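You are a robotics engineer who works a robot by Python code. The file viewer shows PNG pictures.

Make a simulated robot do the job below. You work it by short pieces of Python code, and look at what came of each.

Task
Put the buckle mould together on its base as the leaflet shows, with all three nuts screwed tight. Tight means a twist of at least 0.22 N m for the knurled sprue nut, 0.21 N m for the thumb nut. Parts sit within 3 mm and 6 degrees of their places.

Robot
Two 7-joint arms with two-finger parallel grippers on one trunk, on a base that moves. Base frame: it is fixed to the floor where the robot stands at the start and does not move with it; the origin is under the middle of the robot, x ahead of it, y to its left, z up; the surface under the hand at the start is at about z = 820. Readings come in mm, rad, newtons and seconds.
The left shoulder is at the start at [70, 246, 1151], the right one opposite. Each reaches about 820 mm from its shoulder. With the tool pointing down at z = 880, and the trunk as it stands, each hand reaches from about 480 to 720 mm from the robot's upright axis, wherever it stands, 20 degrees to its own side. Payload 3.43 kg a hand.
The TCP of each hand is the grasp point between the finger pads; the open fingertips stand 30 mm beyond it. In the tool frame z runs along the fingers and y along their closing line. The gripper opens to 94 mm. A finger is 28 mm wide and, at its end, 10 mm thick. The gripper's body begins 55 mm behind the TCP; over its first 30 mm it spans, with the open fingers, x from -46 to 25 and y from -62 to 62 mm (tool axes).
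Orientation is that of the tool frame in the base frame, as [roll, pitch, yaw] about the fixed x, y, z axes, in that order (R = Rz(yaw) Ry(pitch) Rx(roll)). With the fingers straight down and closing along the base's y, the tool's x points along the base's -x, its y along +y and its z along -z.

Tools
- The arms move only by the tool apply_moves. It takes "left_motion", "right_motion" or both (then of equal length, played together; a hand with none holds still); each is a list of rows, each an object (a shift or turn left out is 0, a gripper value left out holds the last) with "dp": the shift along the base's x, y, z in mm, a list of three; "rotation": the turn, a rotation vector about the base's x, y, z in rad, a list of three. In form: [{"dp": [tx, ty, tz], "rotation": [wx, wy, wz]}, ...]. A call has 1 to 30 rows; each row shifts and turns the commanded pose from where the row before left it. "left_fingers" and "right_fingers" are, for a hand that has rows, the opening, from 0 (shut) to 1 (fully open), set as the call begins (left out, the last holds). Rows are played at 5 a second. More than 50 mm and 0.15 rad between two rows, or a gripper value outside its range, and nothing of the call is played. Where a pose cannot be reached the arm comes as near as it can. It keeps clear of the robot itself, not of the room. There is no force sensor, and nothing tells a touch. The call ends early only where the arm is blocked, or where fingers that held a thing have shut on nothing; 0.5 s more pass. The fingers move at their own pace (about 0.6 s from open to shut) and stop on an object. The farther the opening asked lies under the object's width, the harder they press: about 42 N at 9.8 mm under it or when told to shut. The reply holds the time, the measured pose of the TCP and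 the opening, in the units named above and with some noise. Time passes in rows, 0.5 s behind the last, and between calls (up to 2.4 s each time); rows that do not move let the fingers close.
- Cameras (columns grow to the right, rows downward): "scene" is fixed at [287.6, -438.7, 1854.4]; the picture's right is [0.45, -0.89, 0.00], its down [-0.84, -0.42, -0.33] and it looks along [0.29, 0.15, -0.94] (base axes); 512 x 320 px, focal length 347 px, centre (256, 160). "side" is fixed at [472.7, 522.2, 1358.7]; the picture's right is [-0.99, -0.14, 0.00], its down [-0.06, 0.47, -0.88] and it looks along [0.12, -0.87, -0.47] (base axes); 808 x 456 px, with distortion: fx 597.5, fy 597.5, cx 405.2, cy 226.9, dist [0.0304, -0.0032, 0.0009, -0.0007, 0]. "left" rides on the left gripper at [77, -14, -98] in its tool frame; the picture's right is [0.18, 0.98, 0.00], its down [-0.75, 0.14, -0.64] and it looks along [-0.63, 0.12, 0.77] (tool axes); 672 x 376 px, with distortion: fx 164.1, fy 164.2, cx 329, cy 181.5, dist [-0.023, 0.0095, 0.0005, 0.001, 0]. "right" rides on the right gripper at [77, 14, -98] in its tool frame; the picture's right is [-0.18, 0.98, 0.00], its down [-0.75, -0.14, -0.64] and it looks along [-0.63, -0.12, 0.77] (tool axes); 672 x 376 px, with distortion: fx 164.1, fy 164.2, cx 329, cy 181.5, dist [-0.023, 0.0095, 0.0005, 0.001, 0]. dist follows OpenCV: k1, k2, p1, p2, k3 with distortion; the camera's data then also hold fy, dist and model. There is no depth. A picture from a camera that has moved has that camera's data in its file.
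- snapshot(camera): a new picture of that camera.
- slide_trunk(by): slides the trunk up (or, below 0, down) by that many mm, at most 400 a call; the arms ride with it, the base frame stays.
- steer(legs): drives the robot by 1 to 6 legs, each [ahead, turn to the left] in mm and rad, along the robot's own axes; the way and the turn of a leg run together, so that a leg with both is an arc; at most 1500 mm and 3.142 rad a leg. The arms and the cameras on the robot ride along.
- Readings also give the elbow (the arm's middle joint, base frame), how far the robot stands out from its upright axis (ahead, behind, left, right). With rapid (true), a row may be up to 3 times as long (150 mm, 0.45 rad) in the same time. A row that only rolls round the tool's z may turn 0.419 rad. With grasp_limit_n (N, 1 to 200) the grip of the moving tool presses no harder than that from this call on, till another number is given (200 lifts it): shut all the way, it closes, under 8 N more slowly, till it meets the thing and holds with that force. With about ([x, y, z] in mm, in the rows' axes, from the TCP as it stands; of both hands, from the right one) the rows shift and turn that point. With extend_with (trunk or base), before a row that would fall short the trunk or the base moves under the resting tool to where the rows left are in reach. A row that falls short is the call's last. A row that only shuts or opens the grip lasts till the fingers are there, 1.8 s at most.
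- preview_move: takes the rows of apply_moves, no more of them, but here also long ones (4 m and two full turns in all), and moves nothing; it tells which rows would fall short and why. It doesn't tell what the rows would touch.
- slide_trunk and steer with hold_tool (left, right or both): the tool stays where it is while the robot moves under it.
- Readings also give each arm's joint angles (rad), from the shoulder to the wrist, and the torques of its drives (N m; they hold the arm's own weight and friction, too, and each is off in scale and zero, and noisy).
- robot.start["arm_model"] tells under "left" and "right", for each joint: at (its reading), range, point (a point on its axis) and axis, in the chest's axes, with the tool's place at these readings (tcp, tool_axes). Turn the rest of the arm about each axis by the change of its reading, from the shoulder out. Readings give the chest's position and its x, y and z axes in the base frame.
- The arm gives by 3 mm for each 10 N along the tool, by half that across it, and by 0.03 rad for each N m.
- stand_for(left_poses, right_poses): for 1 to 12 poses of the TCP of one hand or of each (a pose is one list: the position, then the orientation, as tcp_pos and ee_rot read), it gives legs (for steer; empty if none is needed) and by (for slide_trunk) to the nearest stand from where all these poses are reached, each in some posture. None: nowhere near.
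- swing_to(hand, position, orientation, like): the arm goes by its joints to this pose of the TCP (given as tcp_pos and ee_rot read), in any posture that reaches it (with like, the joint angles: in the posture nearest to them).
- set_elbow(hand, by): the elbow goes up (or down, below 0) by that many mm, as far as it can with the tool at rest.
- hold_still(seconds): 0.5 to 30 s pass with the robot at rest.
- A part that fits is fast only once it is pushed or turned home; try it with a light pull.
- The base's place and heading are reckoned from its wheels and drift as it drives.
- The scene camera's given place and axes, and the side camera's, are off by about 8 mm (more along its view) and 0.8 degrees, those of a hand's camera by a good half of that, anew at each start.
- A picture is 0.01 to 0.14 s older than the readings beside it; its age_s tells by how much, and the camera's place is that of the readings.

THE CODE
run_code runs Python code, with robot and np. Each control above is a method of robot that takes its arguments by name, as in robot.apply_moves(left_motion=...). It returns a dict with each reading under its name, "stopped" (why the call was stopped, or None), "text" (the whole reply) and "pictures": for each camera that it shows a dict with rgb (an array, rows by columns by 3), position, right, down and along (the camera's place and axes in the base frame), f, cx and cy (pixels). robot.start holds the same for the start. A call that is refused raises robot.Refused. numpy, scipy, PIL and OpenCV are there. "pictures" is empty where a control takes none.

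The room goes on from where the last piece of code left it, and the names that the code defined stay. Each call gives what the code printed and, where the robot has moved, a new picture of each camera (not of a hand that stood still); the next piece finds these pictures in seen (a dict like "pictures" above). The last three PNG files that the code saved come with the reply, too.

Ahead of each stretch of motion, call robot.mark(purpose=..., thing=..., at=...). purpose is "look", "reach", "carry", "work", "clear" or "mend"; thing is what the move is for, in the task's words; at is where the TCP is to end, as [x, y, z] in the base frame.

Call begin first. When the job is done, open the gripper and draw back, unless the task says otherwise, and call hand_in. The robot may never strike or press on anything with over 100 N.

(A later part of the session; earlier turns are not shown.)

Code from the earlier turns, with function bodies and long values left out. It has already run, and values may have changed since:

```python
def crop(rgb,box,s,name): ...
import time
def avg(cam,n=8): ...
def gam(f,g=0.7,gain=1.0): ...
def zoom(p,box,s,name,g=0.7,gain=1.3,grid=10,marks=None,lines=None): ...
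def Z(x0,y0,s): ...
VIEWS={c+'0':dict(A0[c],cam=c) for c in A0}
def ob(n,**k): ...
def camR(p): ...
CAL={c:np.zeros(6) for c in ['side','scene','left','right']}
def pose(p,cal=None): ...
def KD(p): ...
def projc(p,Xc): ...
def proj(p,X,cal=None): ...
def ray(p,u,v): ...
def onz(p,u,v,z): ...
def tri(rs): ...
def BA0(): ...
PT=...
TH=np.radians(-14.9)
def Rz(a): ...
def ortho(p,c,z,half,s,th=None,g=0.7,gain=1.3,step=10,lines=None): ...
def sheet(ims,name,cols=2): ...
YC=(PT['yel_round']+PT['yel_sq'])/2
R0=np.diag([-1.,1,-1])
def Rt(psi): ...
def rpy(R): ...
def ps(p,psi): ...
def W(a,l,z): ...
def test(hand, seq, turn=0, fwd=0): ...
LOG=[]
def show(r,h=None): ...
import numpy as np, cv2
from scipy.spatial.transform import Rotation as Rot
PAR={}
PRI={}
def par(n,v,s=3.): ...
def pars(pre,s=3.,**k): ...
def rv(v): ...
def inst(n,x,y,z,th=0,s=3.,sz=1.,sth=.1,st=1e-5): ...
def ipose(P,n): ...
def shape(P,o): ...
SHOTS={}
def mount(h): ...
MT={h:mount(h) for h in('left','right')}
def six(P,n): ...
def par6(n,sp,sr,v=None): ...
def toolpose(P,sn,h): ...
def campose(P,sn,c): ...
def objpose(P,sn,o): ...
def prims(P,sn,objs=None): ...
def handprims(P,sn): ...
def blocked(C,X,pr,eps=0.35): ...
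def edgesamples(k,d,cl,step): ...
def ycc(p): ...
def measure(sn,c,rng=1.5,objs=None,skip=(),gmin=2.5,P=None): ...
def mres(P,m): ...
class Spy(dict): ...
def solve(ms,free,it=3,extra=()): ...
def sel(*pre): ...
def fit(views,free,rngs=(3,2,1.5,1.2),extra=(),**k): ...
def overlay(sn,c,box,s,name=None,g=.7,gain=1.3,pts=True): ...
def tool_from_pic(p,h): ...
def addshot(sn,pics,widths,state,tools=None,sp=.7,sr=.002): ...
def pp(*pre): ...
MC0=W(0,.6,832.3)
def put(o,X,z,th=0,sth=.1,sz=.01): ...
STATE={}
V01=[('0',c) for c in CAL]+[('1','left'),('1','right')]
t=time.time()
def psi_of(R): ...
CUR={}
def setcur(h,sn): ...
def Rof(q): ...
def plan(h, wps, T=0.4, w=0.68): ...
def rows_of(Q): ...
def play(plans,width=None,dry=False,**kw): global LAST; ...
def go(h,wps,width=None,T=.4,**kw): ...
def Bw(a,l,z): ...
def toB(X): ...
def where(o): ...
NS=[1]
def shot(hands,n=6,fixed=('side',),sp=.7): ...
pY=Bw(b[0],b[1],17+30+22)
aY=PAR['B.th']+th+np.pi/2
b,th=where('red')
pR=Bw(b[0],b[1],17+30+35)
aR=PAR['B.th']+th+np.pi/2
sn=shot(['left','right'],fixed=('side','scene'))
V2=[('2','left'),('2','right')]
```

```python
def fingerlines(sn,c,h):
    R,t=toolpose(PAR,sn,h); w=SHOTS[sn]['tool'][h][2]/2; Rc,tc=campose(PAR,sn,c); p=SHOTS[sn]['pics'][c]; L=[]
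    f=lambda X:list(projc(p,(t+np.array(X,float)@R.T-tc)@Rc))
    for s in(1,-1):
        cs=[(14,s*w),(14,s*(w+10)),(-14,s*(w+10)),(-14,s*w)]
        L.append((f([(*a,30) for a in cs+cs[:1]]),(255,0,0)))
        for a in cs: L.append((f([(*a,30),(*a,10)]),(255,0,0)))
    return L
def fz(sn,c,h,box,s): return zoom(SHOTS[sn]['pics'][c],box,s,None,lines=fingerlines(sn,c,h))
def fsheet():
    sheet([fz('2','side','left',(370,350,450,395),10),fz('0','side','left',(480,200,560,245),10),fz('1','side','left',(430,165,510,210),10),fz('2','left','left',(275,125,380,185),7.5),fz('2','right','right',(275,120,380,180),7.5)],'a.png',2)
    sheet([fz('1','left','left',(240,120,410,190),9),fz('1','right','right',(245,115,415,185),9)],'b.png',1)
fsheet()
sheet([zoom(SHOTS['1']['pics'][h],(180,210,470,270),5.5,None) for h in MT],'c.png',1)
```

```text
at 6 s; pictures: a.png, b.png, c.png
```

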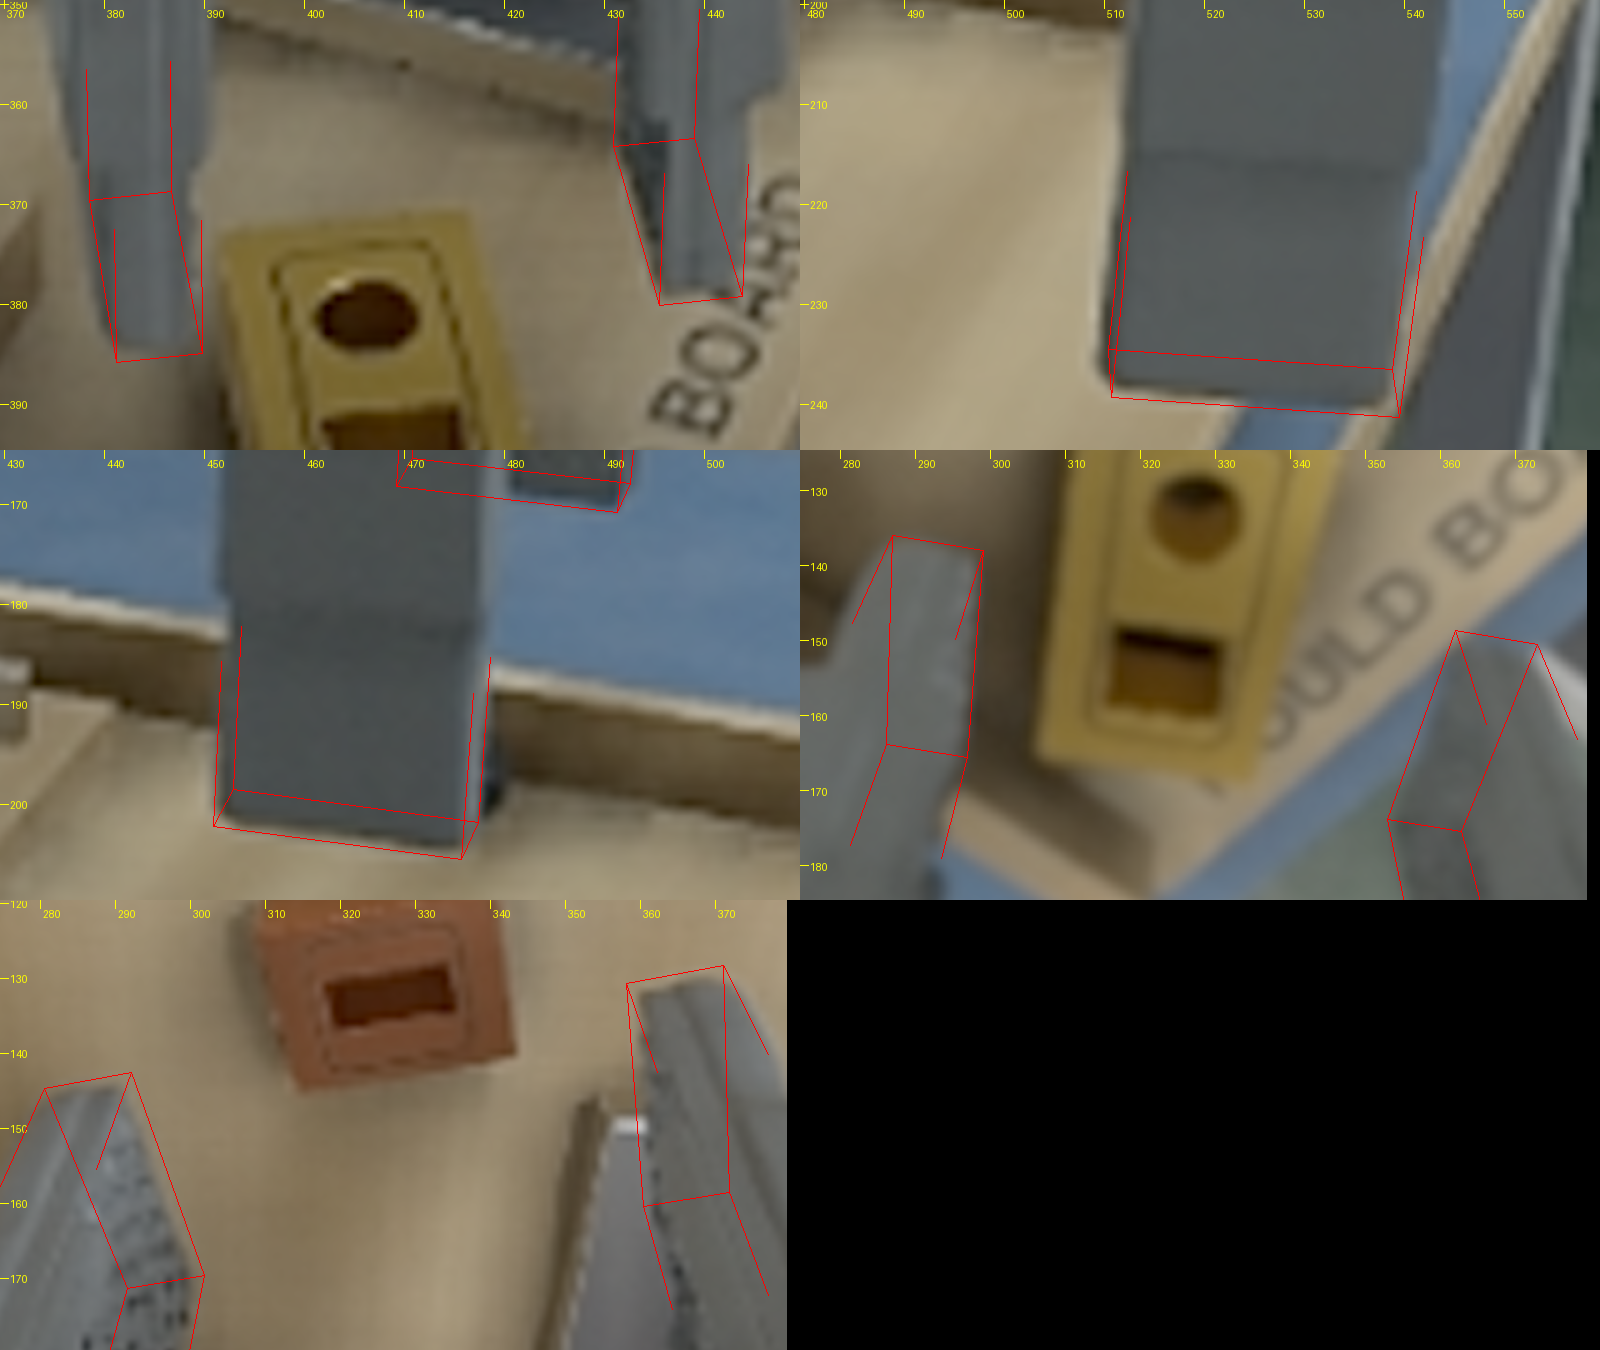

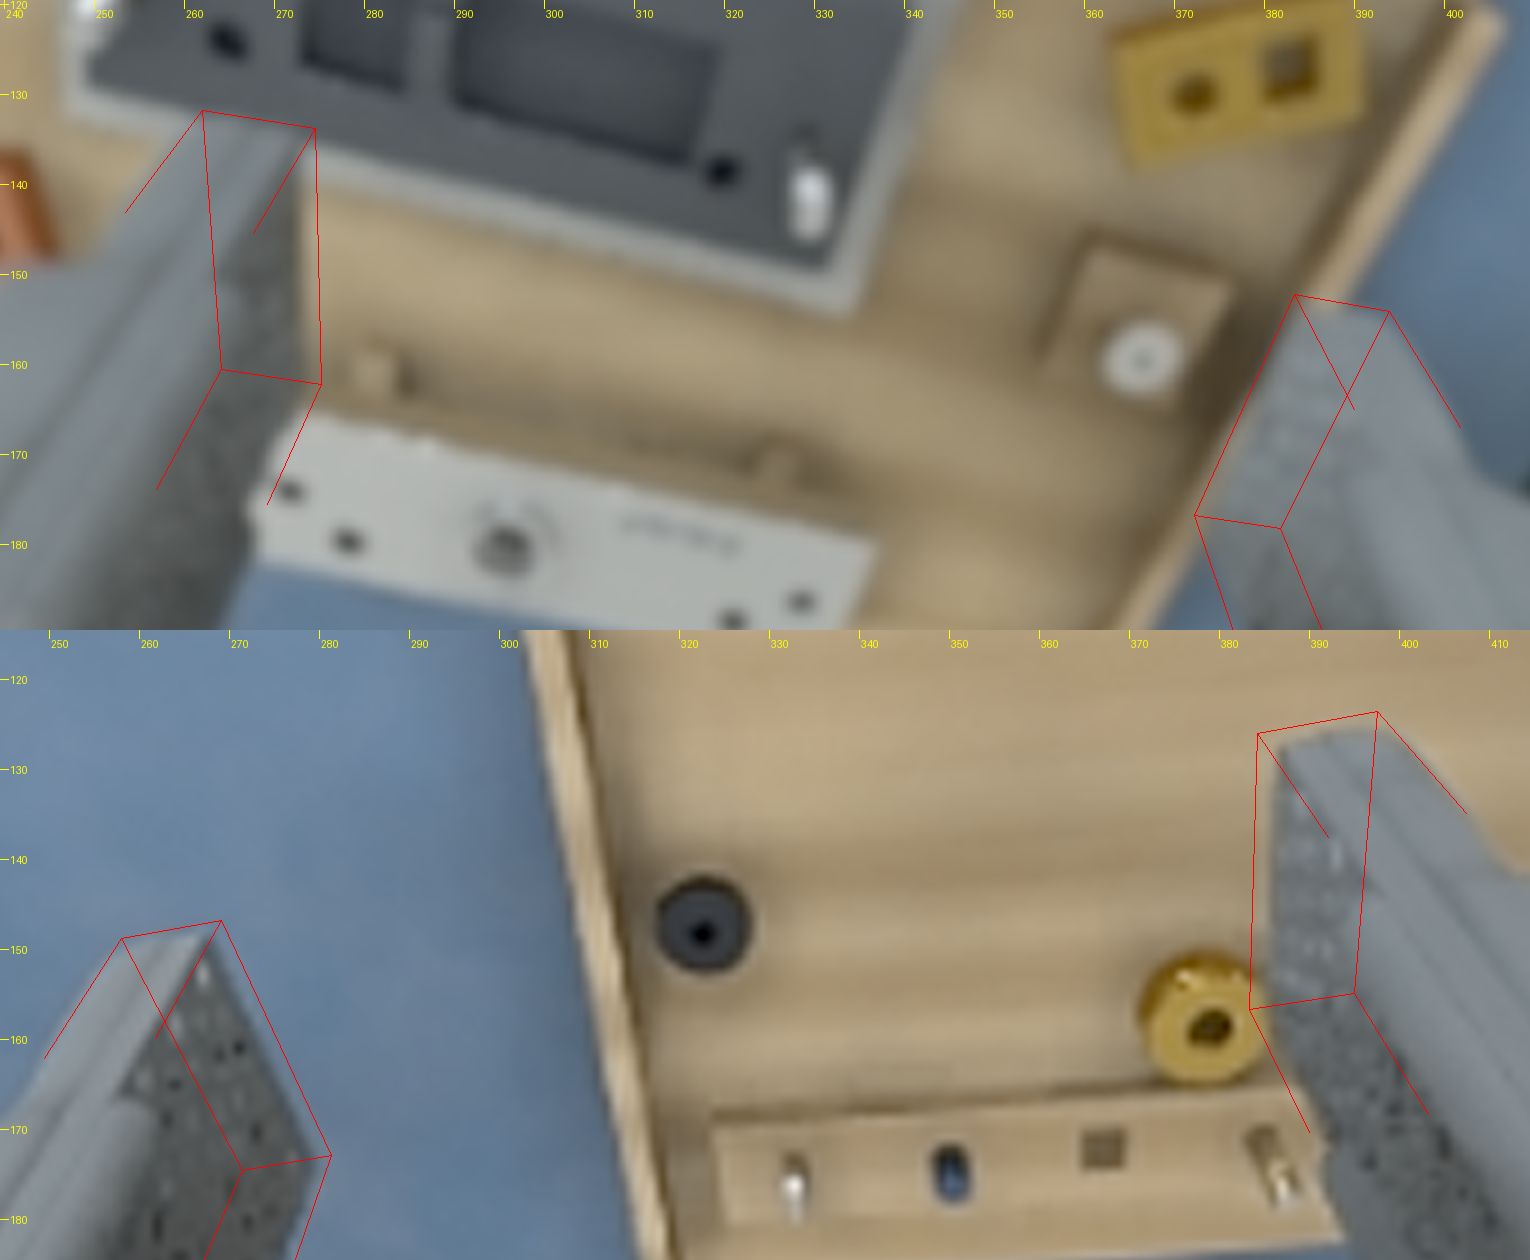

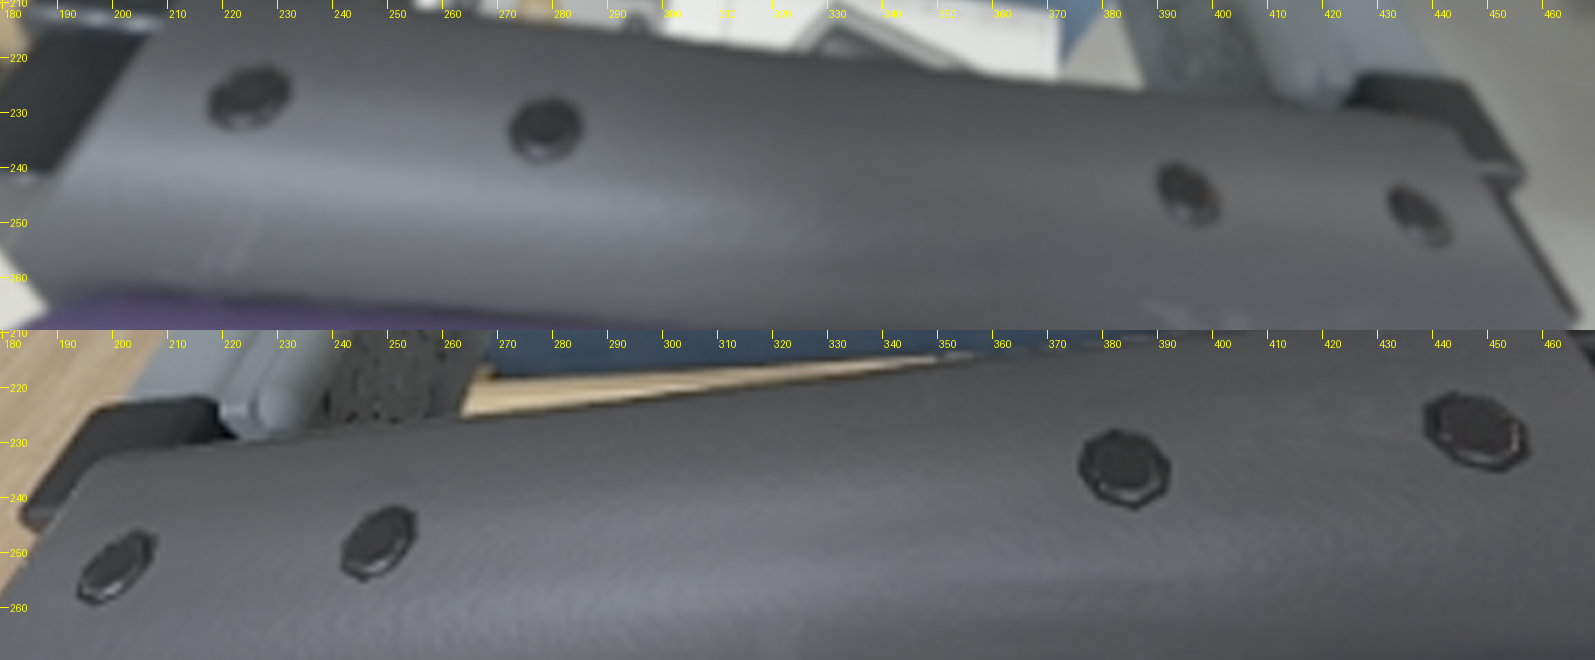

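```python
pars('scr',x=25,y1=22,y2=42,z=-60); PRI['scr.x']=(25.5,1); PRI['scr.y1']=(22,10); PRI['scr.y2']=(42,10); PRI['scr.z']=(-60,10)
zs=Z(180,210,5.5)
SCR={'left':np.array([zs(*q) for q in[(249,97),(545,130),(1189,194),(1420,216)]]),'right':np.array([zs(*q) for q in[(116,238),(379,213),(1125,138),(1476,102)]])}
def screws(P):
    out=[]; X=np.array([[P['scr.x'],y,P['scr.z']] for y in(-P['scr.y2'],-P['scr.y1'],P['scr.y1'],P['scr.y2'])])
    for h in MT:
        R,t=toolpose(P,'1',h); Rc,tc=campose(P,'1',h); out.append((projc(SHOTS['1']['pics'][h],(t+X@R.T-tc)@Rc)-SCR[h]).ravel()/.4)
    return np.concatenate(out)
for i in range(4): solve([],sel('scr'),extra=[screws])
PRI['B.z']=(833.8,.3)
MAP=V01+V2
print(fit(MAP,list(PAR),rngs=(1.2,1.2,1.2),extra=[screws])); print(screws(PAR)*.4)
pp('B','Cleft','Cright','scr','T2left','T2right','yel_0')
setcur('left','2'); setcur('right','2'); print(CUR)
def grip(h,width,limit=None,n=1):
    global LAST
    kw={} if limit is None else {'grasp_limit_n':limit}
    r=robot.apply_moves(**{h+'_motion':[{'dp':[0,0,0]}]*n,h+'_fingers':float(np.clip(width/94.,0,1))},**kw); LAST=r; show(r,h); return r
b,th=where('yel'); g=Bw(b[0],b[1],40.0); aY=PAR['B.th']+th+np.pi/2; print(g,aY)
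robot.mark(purpose='reach',thing='yellow insert',at=list(g))
go('left',[(g+[0,0,14],aY,60),(g,aY,40)])
def track(sn,h,objs=None,rngs=(3,2,1.5,1.2)):
    print('track',fit([(sn,h) if objs is None else (sn,h,objs)],sel('T'+sn+h),rngs=rngs)); pp('T'+sn+h); c=CUR[h].copy(); setcur(h,sn)
    print(' off from aim',(CUR[h]-c)[:3],'deg',np.degrees((CUR[h]-c)[3:]),' in board',toB(CUR[h][:3]),'psi',np.degrees(CUR[h][3]-PAR['B.th']),'tilt',np.degrees(CUR[h][4:]))
sn=shot(['left']); track(sn,'left')
sheet([overlay(sn,'left',(270,110,390,210),7),fz(sn,'side','left',(365,355,460,434),8.8)],'a.png')
```

```text
([0.52, 0.55, 0.8, 0.56, 0.59, 0.53, 0.53, 0.64, 0.17], [2411, 1363, 1188, 1173, 1506, 1306, 640, 577])
[-0.04  0.33  0.07 -0.01  0.04 -0.05  0.09 -0.07  0.1   0.29 -0.05  0.12 -0.03 -0.14 -0.05 -0.52]
B x=527.23(0.39) y=-204.66(0.42) z=833.80(0.30) th=-14.85(0.07)
Cleft 0=0.36(0.23) 1=-0.31(0.50) 2=0.47(0.50) 3=0.25(0.05) 4=0.18(0.06) 5=0.12(0.06)
Cright 0=0.19(0.23) 1=1.36(0.48) 2=8.88(0.50) 3=-0.26(0.05) 4=0.20(0.06) 5=0.21(0.06)
scr x=24.80(0.77) y1=21.53(0.34) y2=39.18(0.61) z=-65.74(0.76)
T2left 0=0.14(0.56) 1=0.39(0.48) 2=-0.42(0.31) 3=-0.09(0.07) 4=0.11(0.06) 5=0.13(0.06)
T2right 0=-0.01(0.45) 1=0.41(0.45) 2=0.77(0.32) 3=-0.07(0.07) 4=0.32(0.05) 5=-0.03(0.06)
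yel_0 x=-37.48(0.06) y=176.70(0.19) z=0.00(0.01) th=31.03(0.07)
{'left': array([533.33, -23.54, 902.29,   1.85,  -0.  ,   0.  ]), 'right': array([ 581.06, -345.86,  916.86,    1.57,    0.  ,    0.  ])}
[536.3  -24.26 873.8 ] 1.8531373405655012
t=7.5 stopped=None
 left [536.6, -26.6, 874.2] [-3.139, 0.004, -1.29] w=54.3
   q=[1.911, 0.344, 0.948, 1.759, 1.492, 1.222, -0.222] tq=[15.22, 0.82, 6.8, -1.49, 0.1, -0.08, 0.05] el=[458.9, 255.4, 1225.9]  chest [70.9, -5.8, 1150.2]
track ([0.75], [708])
T3left 0=0.64(0.02) 1=0.73(0.02) 2=-2.36(0.04) 3=-0.17(0.04) 4=0.11(0.03) 5=0.12(0.02)
 off from aim [ 0.62 -1.21  0.61] deg [-0.04 -0.   -0.11]  in board [-36.57 175.68  40.61] psi 120.9904532019074 tilt [-0.   -0.11]
at 8 s; pictures: scene, left, side, a.png
```

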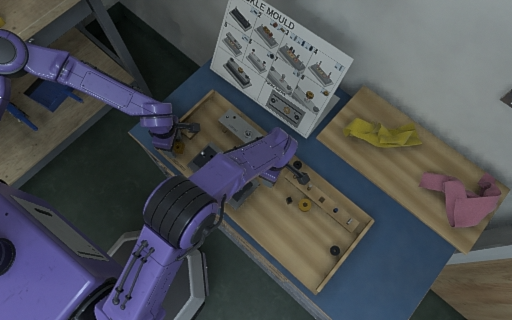

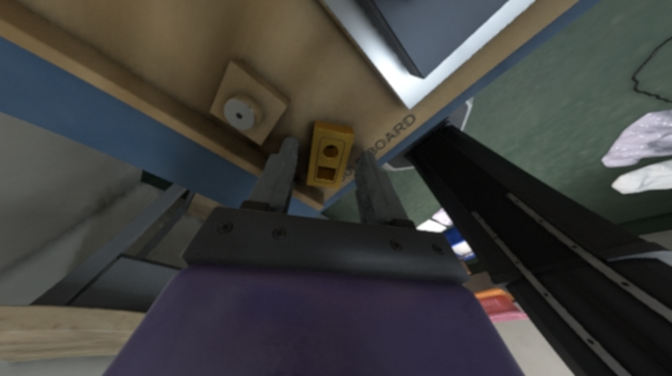

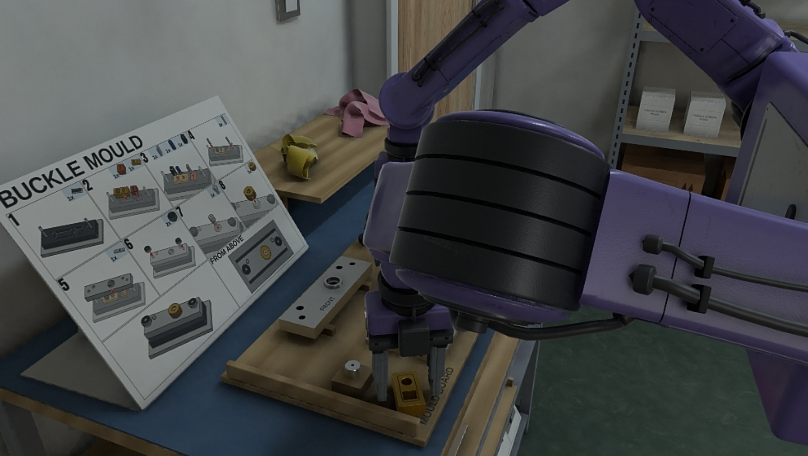

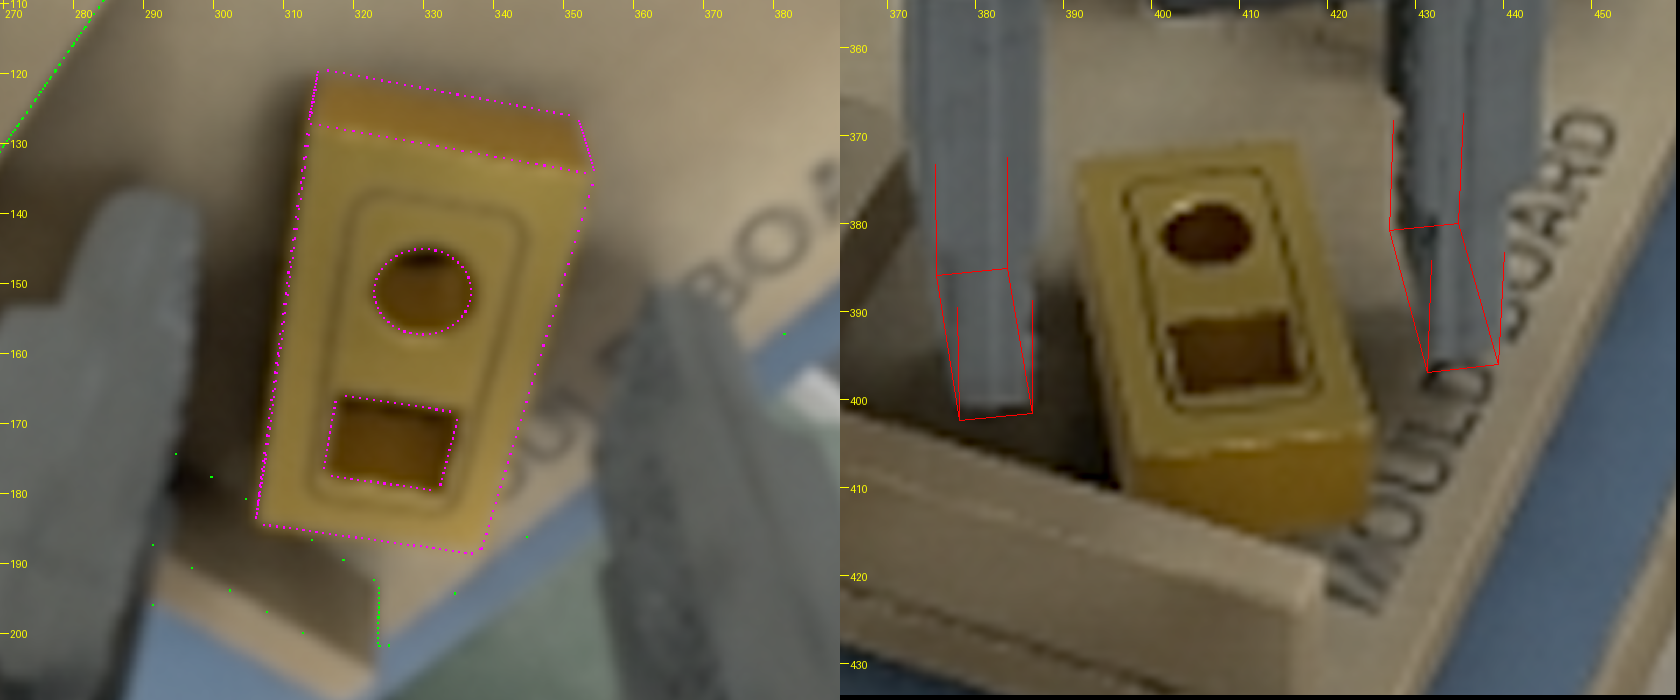

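```python
def close_on(h,p,limit,width=0,n=5,psi=None):
    q=CUR[h].copy(); q2=q.copy(); q2[:3]=p
    if psi is not None: q2[3]=psi
    return play({h:np.array([q]+[q2]*n)},{h:width},grasp_limit_n=limit)
def hold(o,h,st=.01,sth=.01,center=True):
    q=CUR[h]; Rh=Rof(q)@R0; Rb,tb=ipose(PAR,'B'); R,t=ipose(PAR,STATE[o][1]); l=(tb+Rb@t-q[:3])@Rh; M=Rh.T@Rb@R; th=np.arctan2(M[1,0],M[0,0])
    n=o+'_h%d'%NS[0]
    inst(n,l[0],0 if center else l[1],l[2],np.round(th/(np.pi/2))*np.pi/2,s=1.,sz=.5,sth=sth,st=st); STATE[o]=(h,n); print('held',l,np.degrees(th)); return n
def tcp_for(o,pos,th=0.,psi=None,pt=(0,0,0)):
    # hand pose that puts point pt of the held part at pos (board frame)
    h,n=STATE[o]; R,t=ipose(PAR,n)
    if psi is None:
        psi=PAR['B.th']+th-PAR[n+'.th']; psi+=2*np.pi*np.round((CUR[h][3]-psi)/(2*np.pi))
    return Bw(*pos)-Rz(psi)@(t+R@np.array(pt,float)),psi
def partpose(sn,o):
    R,t=objpose(PAR,sn,o); Rb,tb=ipose(PAR,'B'); M=Rb.T@R; print(' ',o,'in board',toB(t),'yaw %.2f'%np.degrees(np.arctan2(M[1,0],M[0,0])),'axis leans (deg, a l)',np.degrees(M[:2,2])); return toB(t)
close_on('left',g-[0,0,.2],30)
n=hold('yel','left')
p,a=tcp_for('yel',(0,PAR['pY.c'],43))
robot.mark(purpose='carry',thing='yellow insert into its pocket in the mould base',at=list(tcp_for('yel',(0,PAR['pY.c'],22))[0]))
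c=CUR['left'][:3]
go('left',[(c+[0,0,30],None,80),(Bw(-30,150,126),CUR['left'][3]-.12,120),(Bw(0,30,126),a,120),(p+[0,0,15],a,80),(p,a,50)])
sn=shot(['left']); STAT=['static']+[o for o in STATE if STATE[o][0]=='B']
track(sn,'left',STAT); print(fit([(sn,'left',['yel'])],sel(n))); pp(n); partpose(sn,'yel')
overlay(sn,'left',(230,20,440,220),7,'a.png'); overlay(sn,'side',(370,240,490,350),10,'b.png')
```

```text
t=8.6 stopped=None
 left [535.5, -24.7, 873.6] [-3.138, 0.004, -1.29] w=32.2
   q=[1.913, 0.347, 0.944, 1.765, 1.489, 1.218, -0.218] tq=[14.75, 1.06, 7.43, -1.51, 0.22, -0.07, -0.07] el=[459.6, 259.5, 1228.6]  chest [70.9, -6.0, 1150.2]
held [  0.02   0.07 -39.8 ] -89.96020810572595
t=11.1 stopped=stopped in row 9 (left hand): the held thing left the tool; the commanded pose is now the measured one
 left [534.2, -119.0, 958.5] [-3.139, 0.003, -1.631] w=0.0
   q=[1.983, 0.117, 1.101, 1.524, 1.614, 1.433, -0.654] tq=[15.11, 1.88, 7.23, -3.46, 0.25, 0.0, -0.02] el=[448.1, 186.1, 1256.2]  chest [70.9, -6.0, 1150.2]
time_s: 11.1
left_tcp_pos: [534.2, -119.0, 958.5]
left_ee_rot: [-3.139, 0.003, -1.631]
left_width: 0.0
left_joint angles: [1.983, 0.117, 1.101, 1.524, 1.614, 1.433, -0.654]
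left_joint torques: [15.11, 1.88, 7.23, -3.46, 0.25, 0.0, -0.02]
left_elbow: [448.1, 186.1, 1256.2]
right_tcp_pos: [582.3, -346.4, 917.1]
right_ee_rot: [3.141, 0.006, -1.568]
right_width: 53.9
right_joint angles: [2.313, -0.042, -0.058, 1.539, 0.346, -0.906, -1.581]
right_joint torques: [18.27, 1.06, -0.2, -4.09, 0.06, 0.01, 0.1]
right_elbow: [332.2, -288.6, 1325.2]
left joints allow a turn about the tool's z of: [2.269, -3.665]
trunk travel left (down, up): [-731.0, 109.0]
robot x, y, heading: [71.4, -5.0, -0.158]
stands out: [610.0, 272.0, 323.0, 358.0]
chest position: [70.9, -6.0, 1150.2]
chest axes: [[0.9866, -0.1631, -0.0002], [0.1631, 0.9866, 0.0001], [0.0002, -0.0001, 1.0]]
stopped in row 9 (left hand): the held thing left the tool; the commanded pose is now the measured one
track ([0.73], [654])
T4left 0=-0.51(0.06) 1=0.48(0.06) 2=-0.85(0.07) 3=0.14(0.03) 4=-0.13(0.03) 5=0.21(0.01)
 off from aim [ 2.99 65.98 42.09] deg [11.47  0.13 -0.41]  in board [-14.03  86.33 124.89] psi 101.46652921871238 tilt [ 0.13 -0.41]
([0.86], [61])
yel_h3 x=-0.45(0.25) y=0.24(0.15) z=-39.67(0.35) th=-91.24(0.32) rx=0.19(0.34) ry=0.16(0.50)
  yel in board [-13.92  86.    85.22] yaw 10.23 axis leans (deg, a l) [-0.2  -0.04]
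at 11 s; pictures: scene, left, side, a.png, b.png
```

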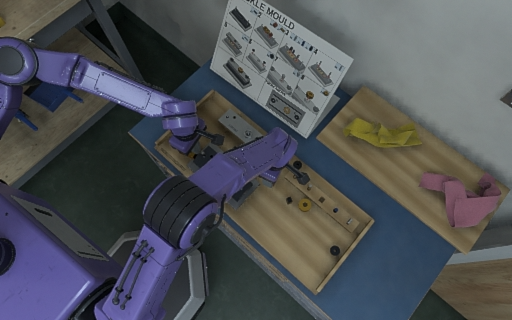

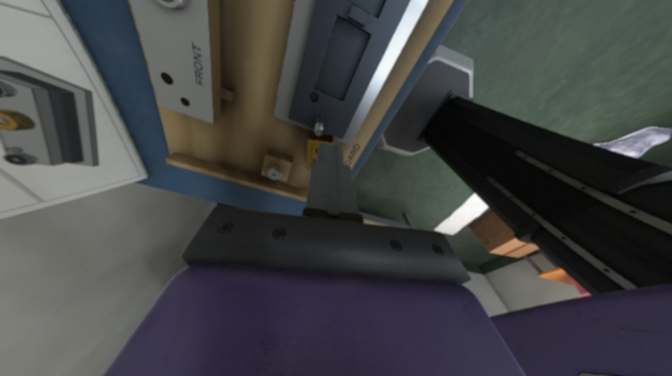

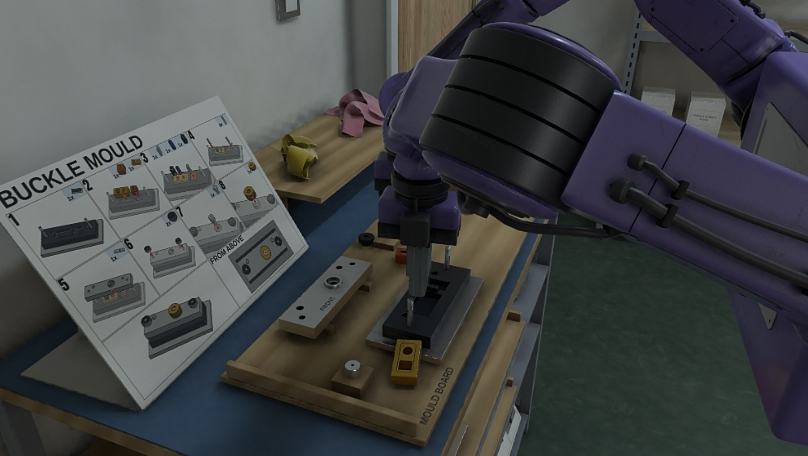

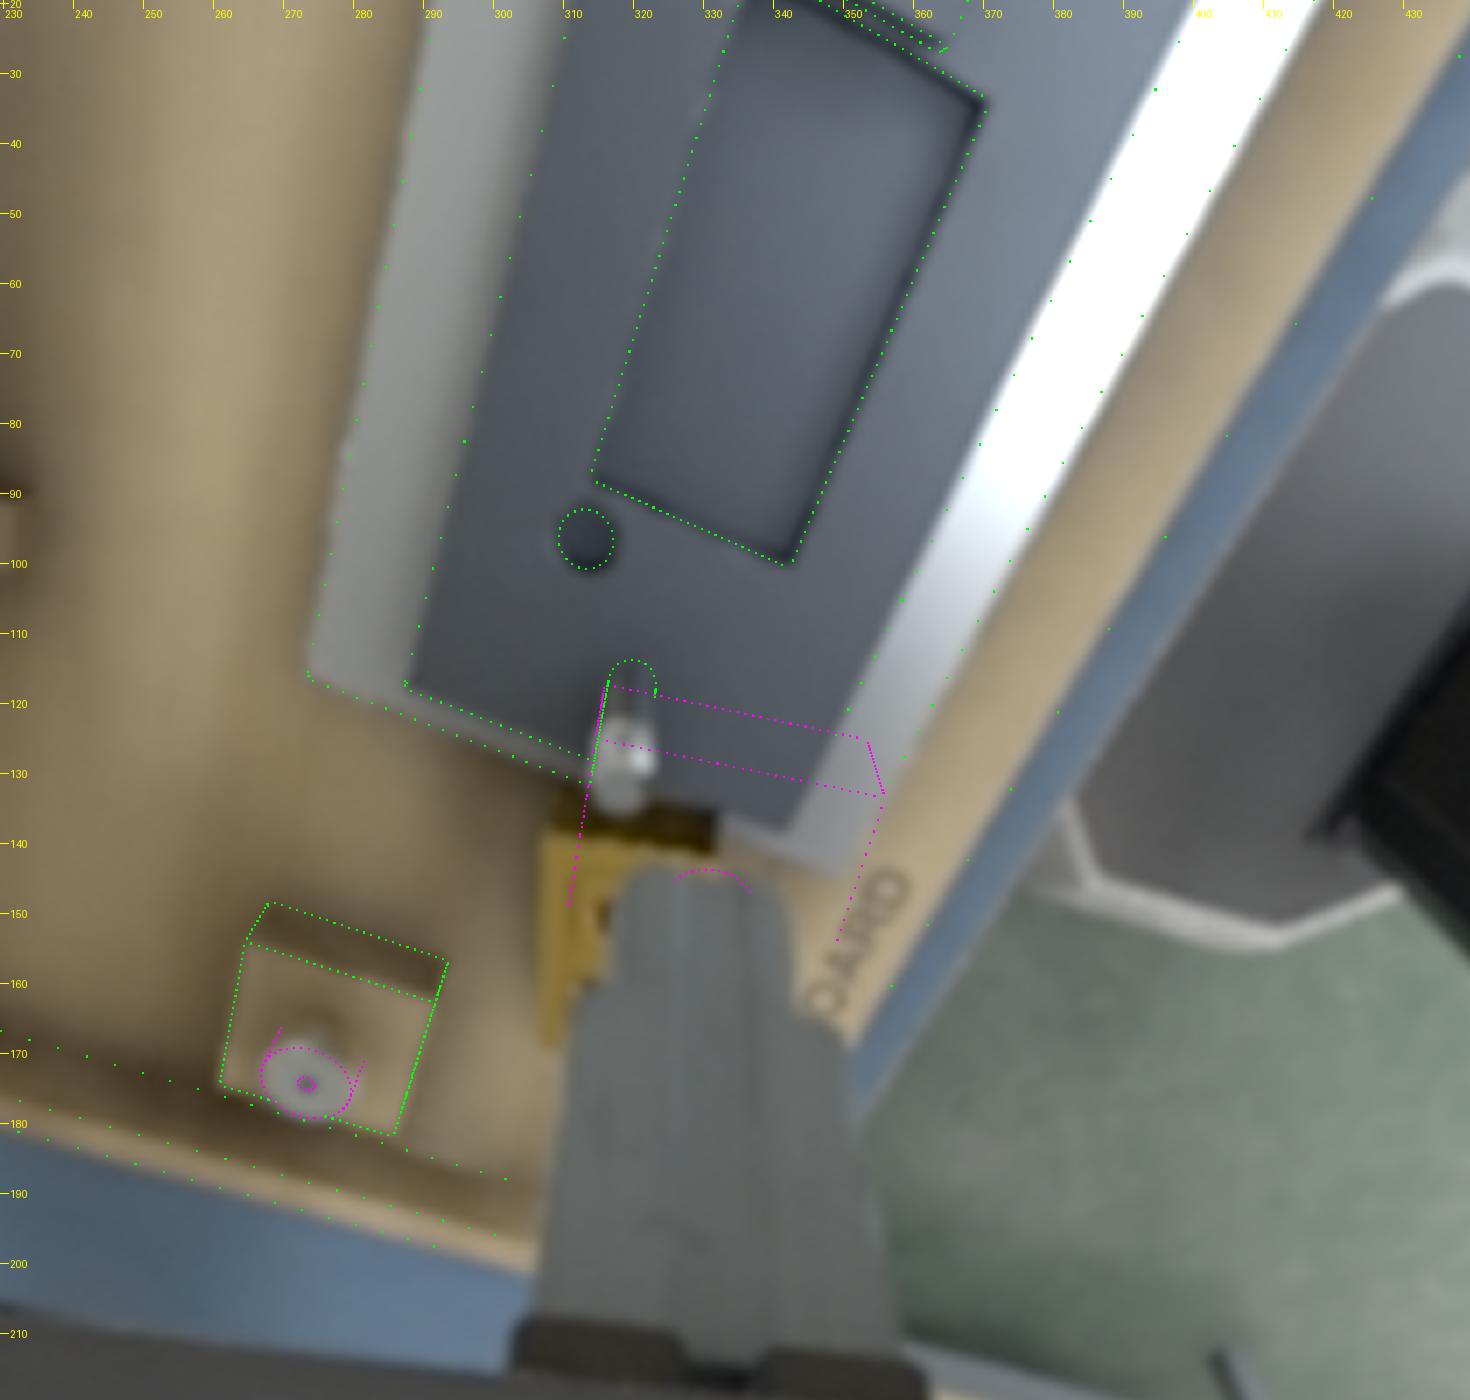

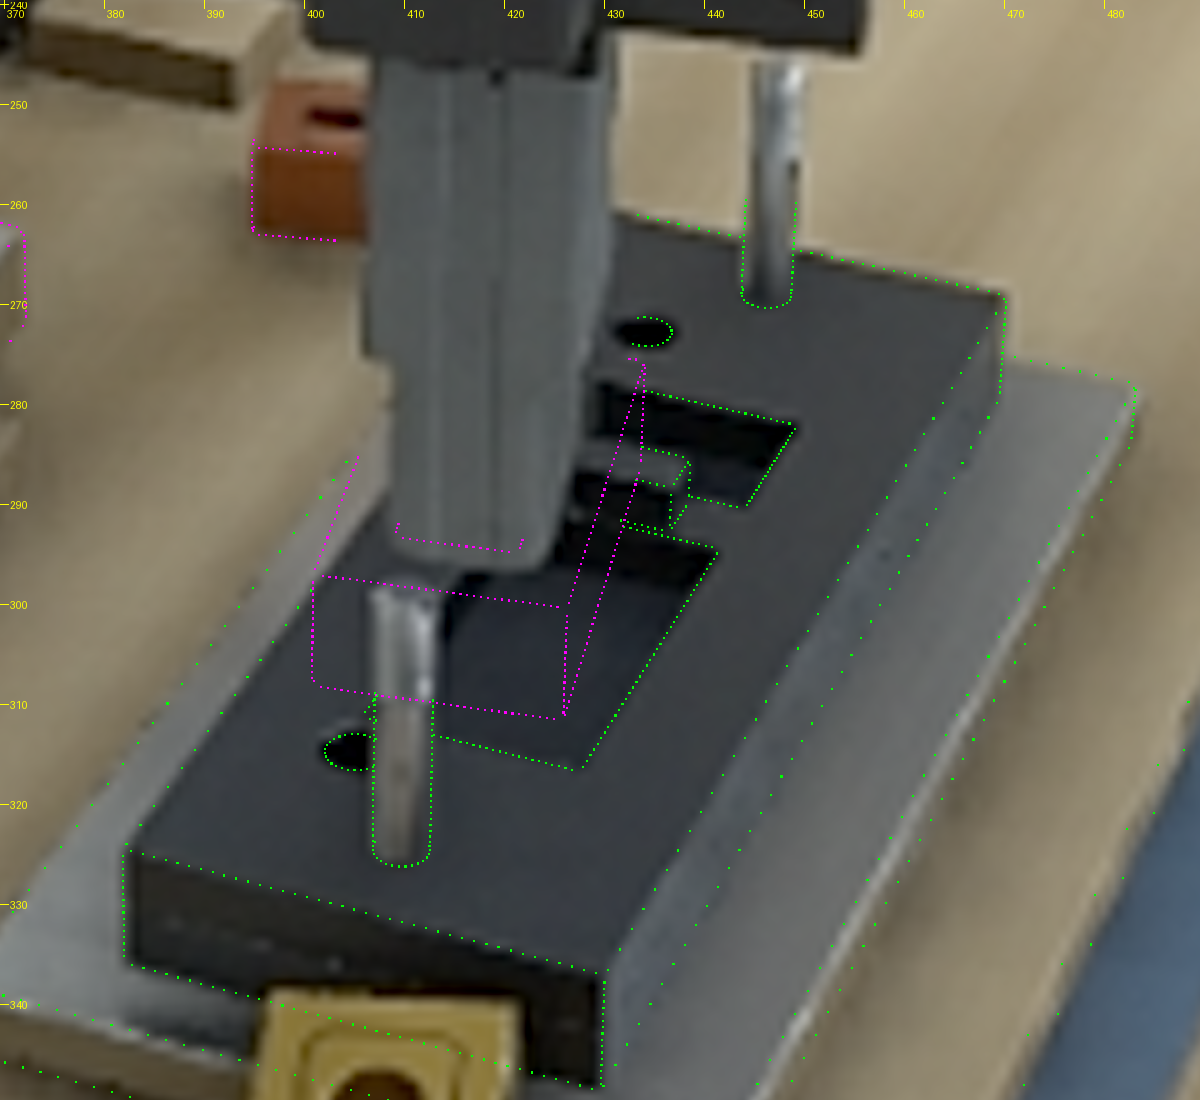

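```python
inst('yel_1',-20,125,7,np.radians(18),s=10,sz=5,sth=.5,st=.5); PAR['yel_1.rx']=-.24
STATE['yel']=('B','yel_1'); SHOTS[sn]['state']=dict(STATE)
sheet([overlay(sn,'side',(375,325,440,395),12),overlay(sn,'left',(285,115,350,185),12)],'a.png')
zoom(dict(seen['scene']),(160,120,240,180),12,'b.png')
for l in LOG[-4:]: print(l['text'][:60],[k for k in l if 'left' in k])
print(LOG[-2]['text'])
```

```text
time_s: 6.1
left_tcp_pos: [532.6, -24.7, 902.0]
left_ee_rot: ['left_tcp_pos', 'left_ee_rot', 'left_width', 'left_joint angles', 'left_joint torques', 'left_elbow', "left joints allow a turn about the tool's z of", 'trunk travel left (down, up)']
time_s: 7.5
left_tcp_pos: [536.6, -26.6, 874.2]
left_ee_rot: ['left_tcp_pos', 'left_ee_rot', 'left_width', 'left_joint angles', 'left_joint torques', 'left_elbow', "left joints allow a turn about the tool's z of", 'trunk travel left (down, up)']
time_s: 8.6
left_tcp_pos: [535.5, -24.7, 873.6]
left_ee_rot: ['left_tcp_pos', 'left_ee_rot', 'left_width', 'left_joint angles', 'left_joint torques', 'left_elbow', "left joints allow a turn about the tool's z of", 'trunk travel left (down, up)']
time_s: 11.1
left_tcp_pos: [534.2, -119.0, 958.5]
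left_ee_ro ['left_tcp_pos', 'left_ee_rot', 'left_width', 'left_joint angles', 'left_joint torques', 'left_elbow', "left joints allow a turn about the tool's z of", 'trunk travel left (down, up)', 'stopped in row 9 (left hand)']
time_s: 8.6
left_tcp_pos: [535.5, -24.7, 873.6]
left_ee_rot: [-3.138, 0.004, -1.29]
left_width: 32.2
left_joint angles: [1.913, 0.347, 0.944, 1.765, 1.489, 1.218, -0.218]
left_joint torques: [14.75, 1.06, 7.43, -1.51, 0.22, -0.07, -0.07]
left_elbow: [459.6, 259.5, 1228.6]
right_tcp_pos: [582.2, -346.5, 917.2]
right_ee_rot: [3.141, 0.006, -1.568]
right_width: 53.9
right_joint angles: [2.313, -0.042, -0.058, 1.539, 0.346, -0.906, -1.581]
right_joint torques: [18.38, 0.4, -0.14, -4.11, 0.03, -0.01, 0.11]
right_elbow: [332.2, -288.6, 1325.2]
left joints allow a turn about the tool's z of: [2.793, -4.538]
trunk travel left (down, up): [-731.0, 109.0]
robot x, y, heading: [71.4, -5.0, -0.158]
stands out: [610.0, 272.0, 394.0, 358.0]
chest position: [70.9, -6.0, 1150.2]
chest axes: [[0.9866, -0.1632, -0.0002], [0.1632, 0.9866, 0.0001], [0.0001, -0.0001, 1.0]]
at 11 s; pictures: a.png, b.png
```

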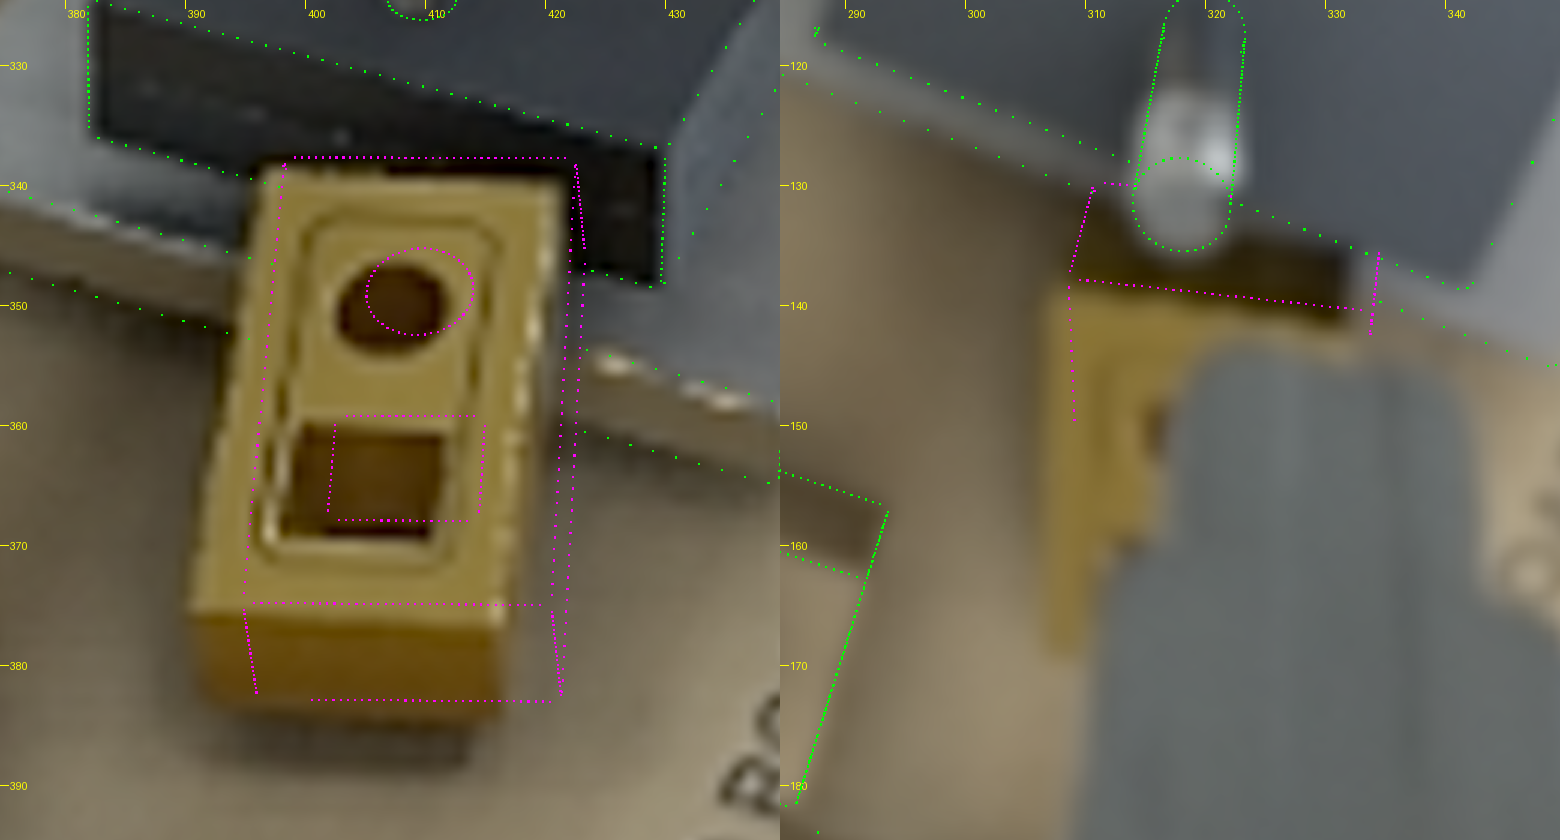

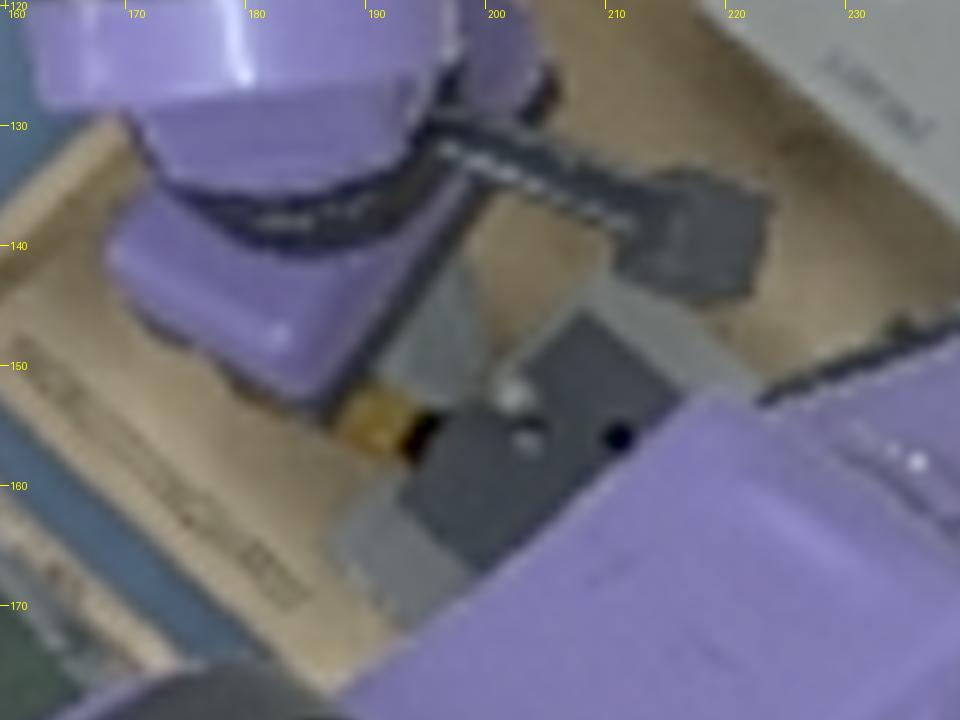

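```python
PAR['yel_1.x']=-16.5; PAR['yel_1.y']=126.5; PAR['yel_1.th']=np.radians(15)
print(fit([(sn,'left',['yel']),(sn,'side',['yel'])],sel('yel_1'))); pp('yel_1')
sheet([overlay(sn,'side',(375,325,440,395),12),overlay(sn,'left',(285,115,350,185),12)],'a.png')
sheet([fz(sn,'side','left',(395,235,445,305),14),fz(sn,'left','left',(300,135,365,215),12)],'b.png')
sheet([zoom(SHOTS['3']['pics']['side'],(365,340,455,415),10,None,g=.6),zoom(SHOTS['2']['pics']['right'],(340,120,430,215),9,None,g=.8,gain=2)],'c.png')
R,t=ipose(PAR,'yel_1'); print(R, [t+R@np.array([a*16,b*29,0]) for a in(1,-1) for b in(1,-1)])
```

```text
([0.35, 0.74], [46, 178])
yel_1 x=-16.79(0.09) y=128.48(0.11) z=6.17(0.07) th=14.90(0.10) rx=-12.38(0.19) ry=-1.26(0.29)
[[ 0.97 -0.25 -0.02]
 [ 0.25  0.94  0.21]
 [-0.03 -0.21  0.98]] [array([ -8.71, 159.89,  -0.55]), array([  6.07, 105.18,  11.8 ]), array([-39.65, 151.78,   0.54]), array([-24.87,  97.07,  12.89])]
at 11 s; pictures: a.png, b.png, c.png
```

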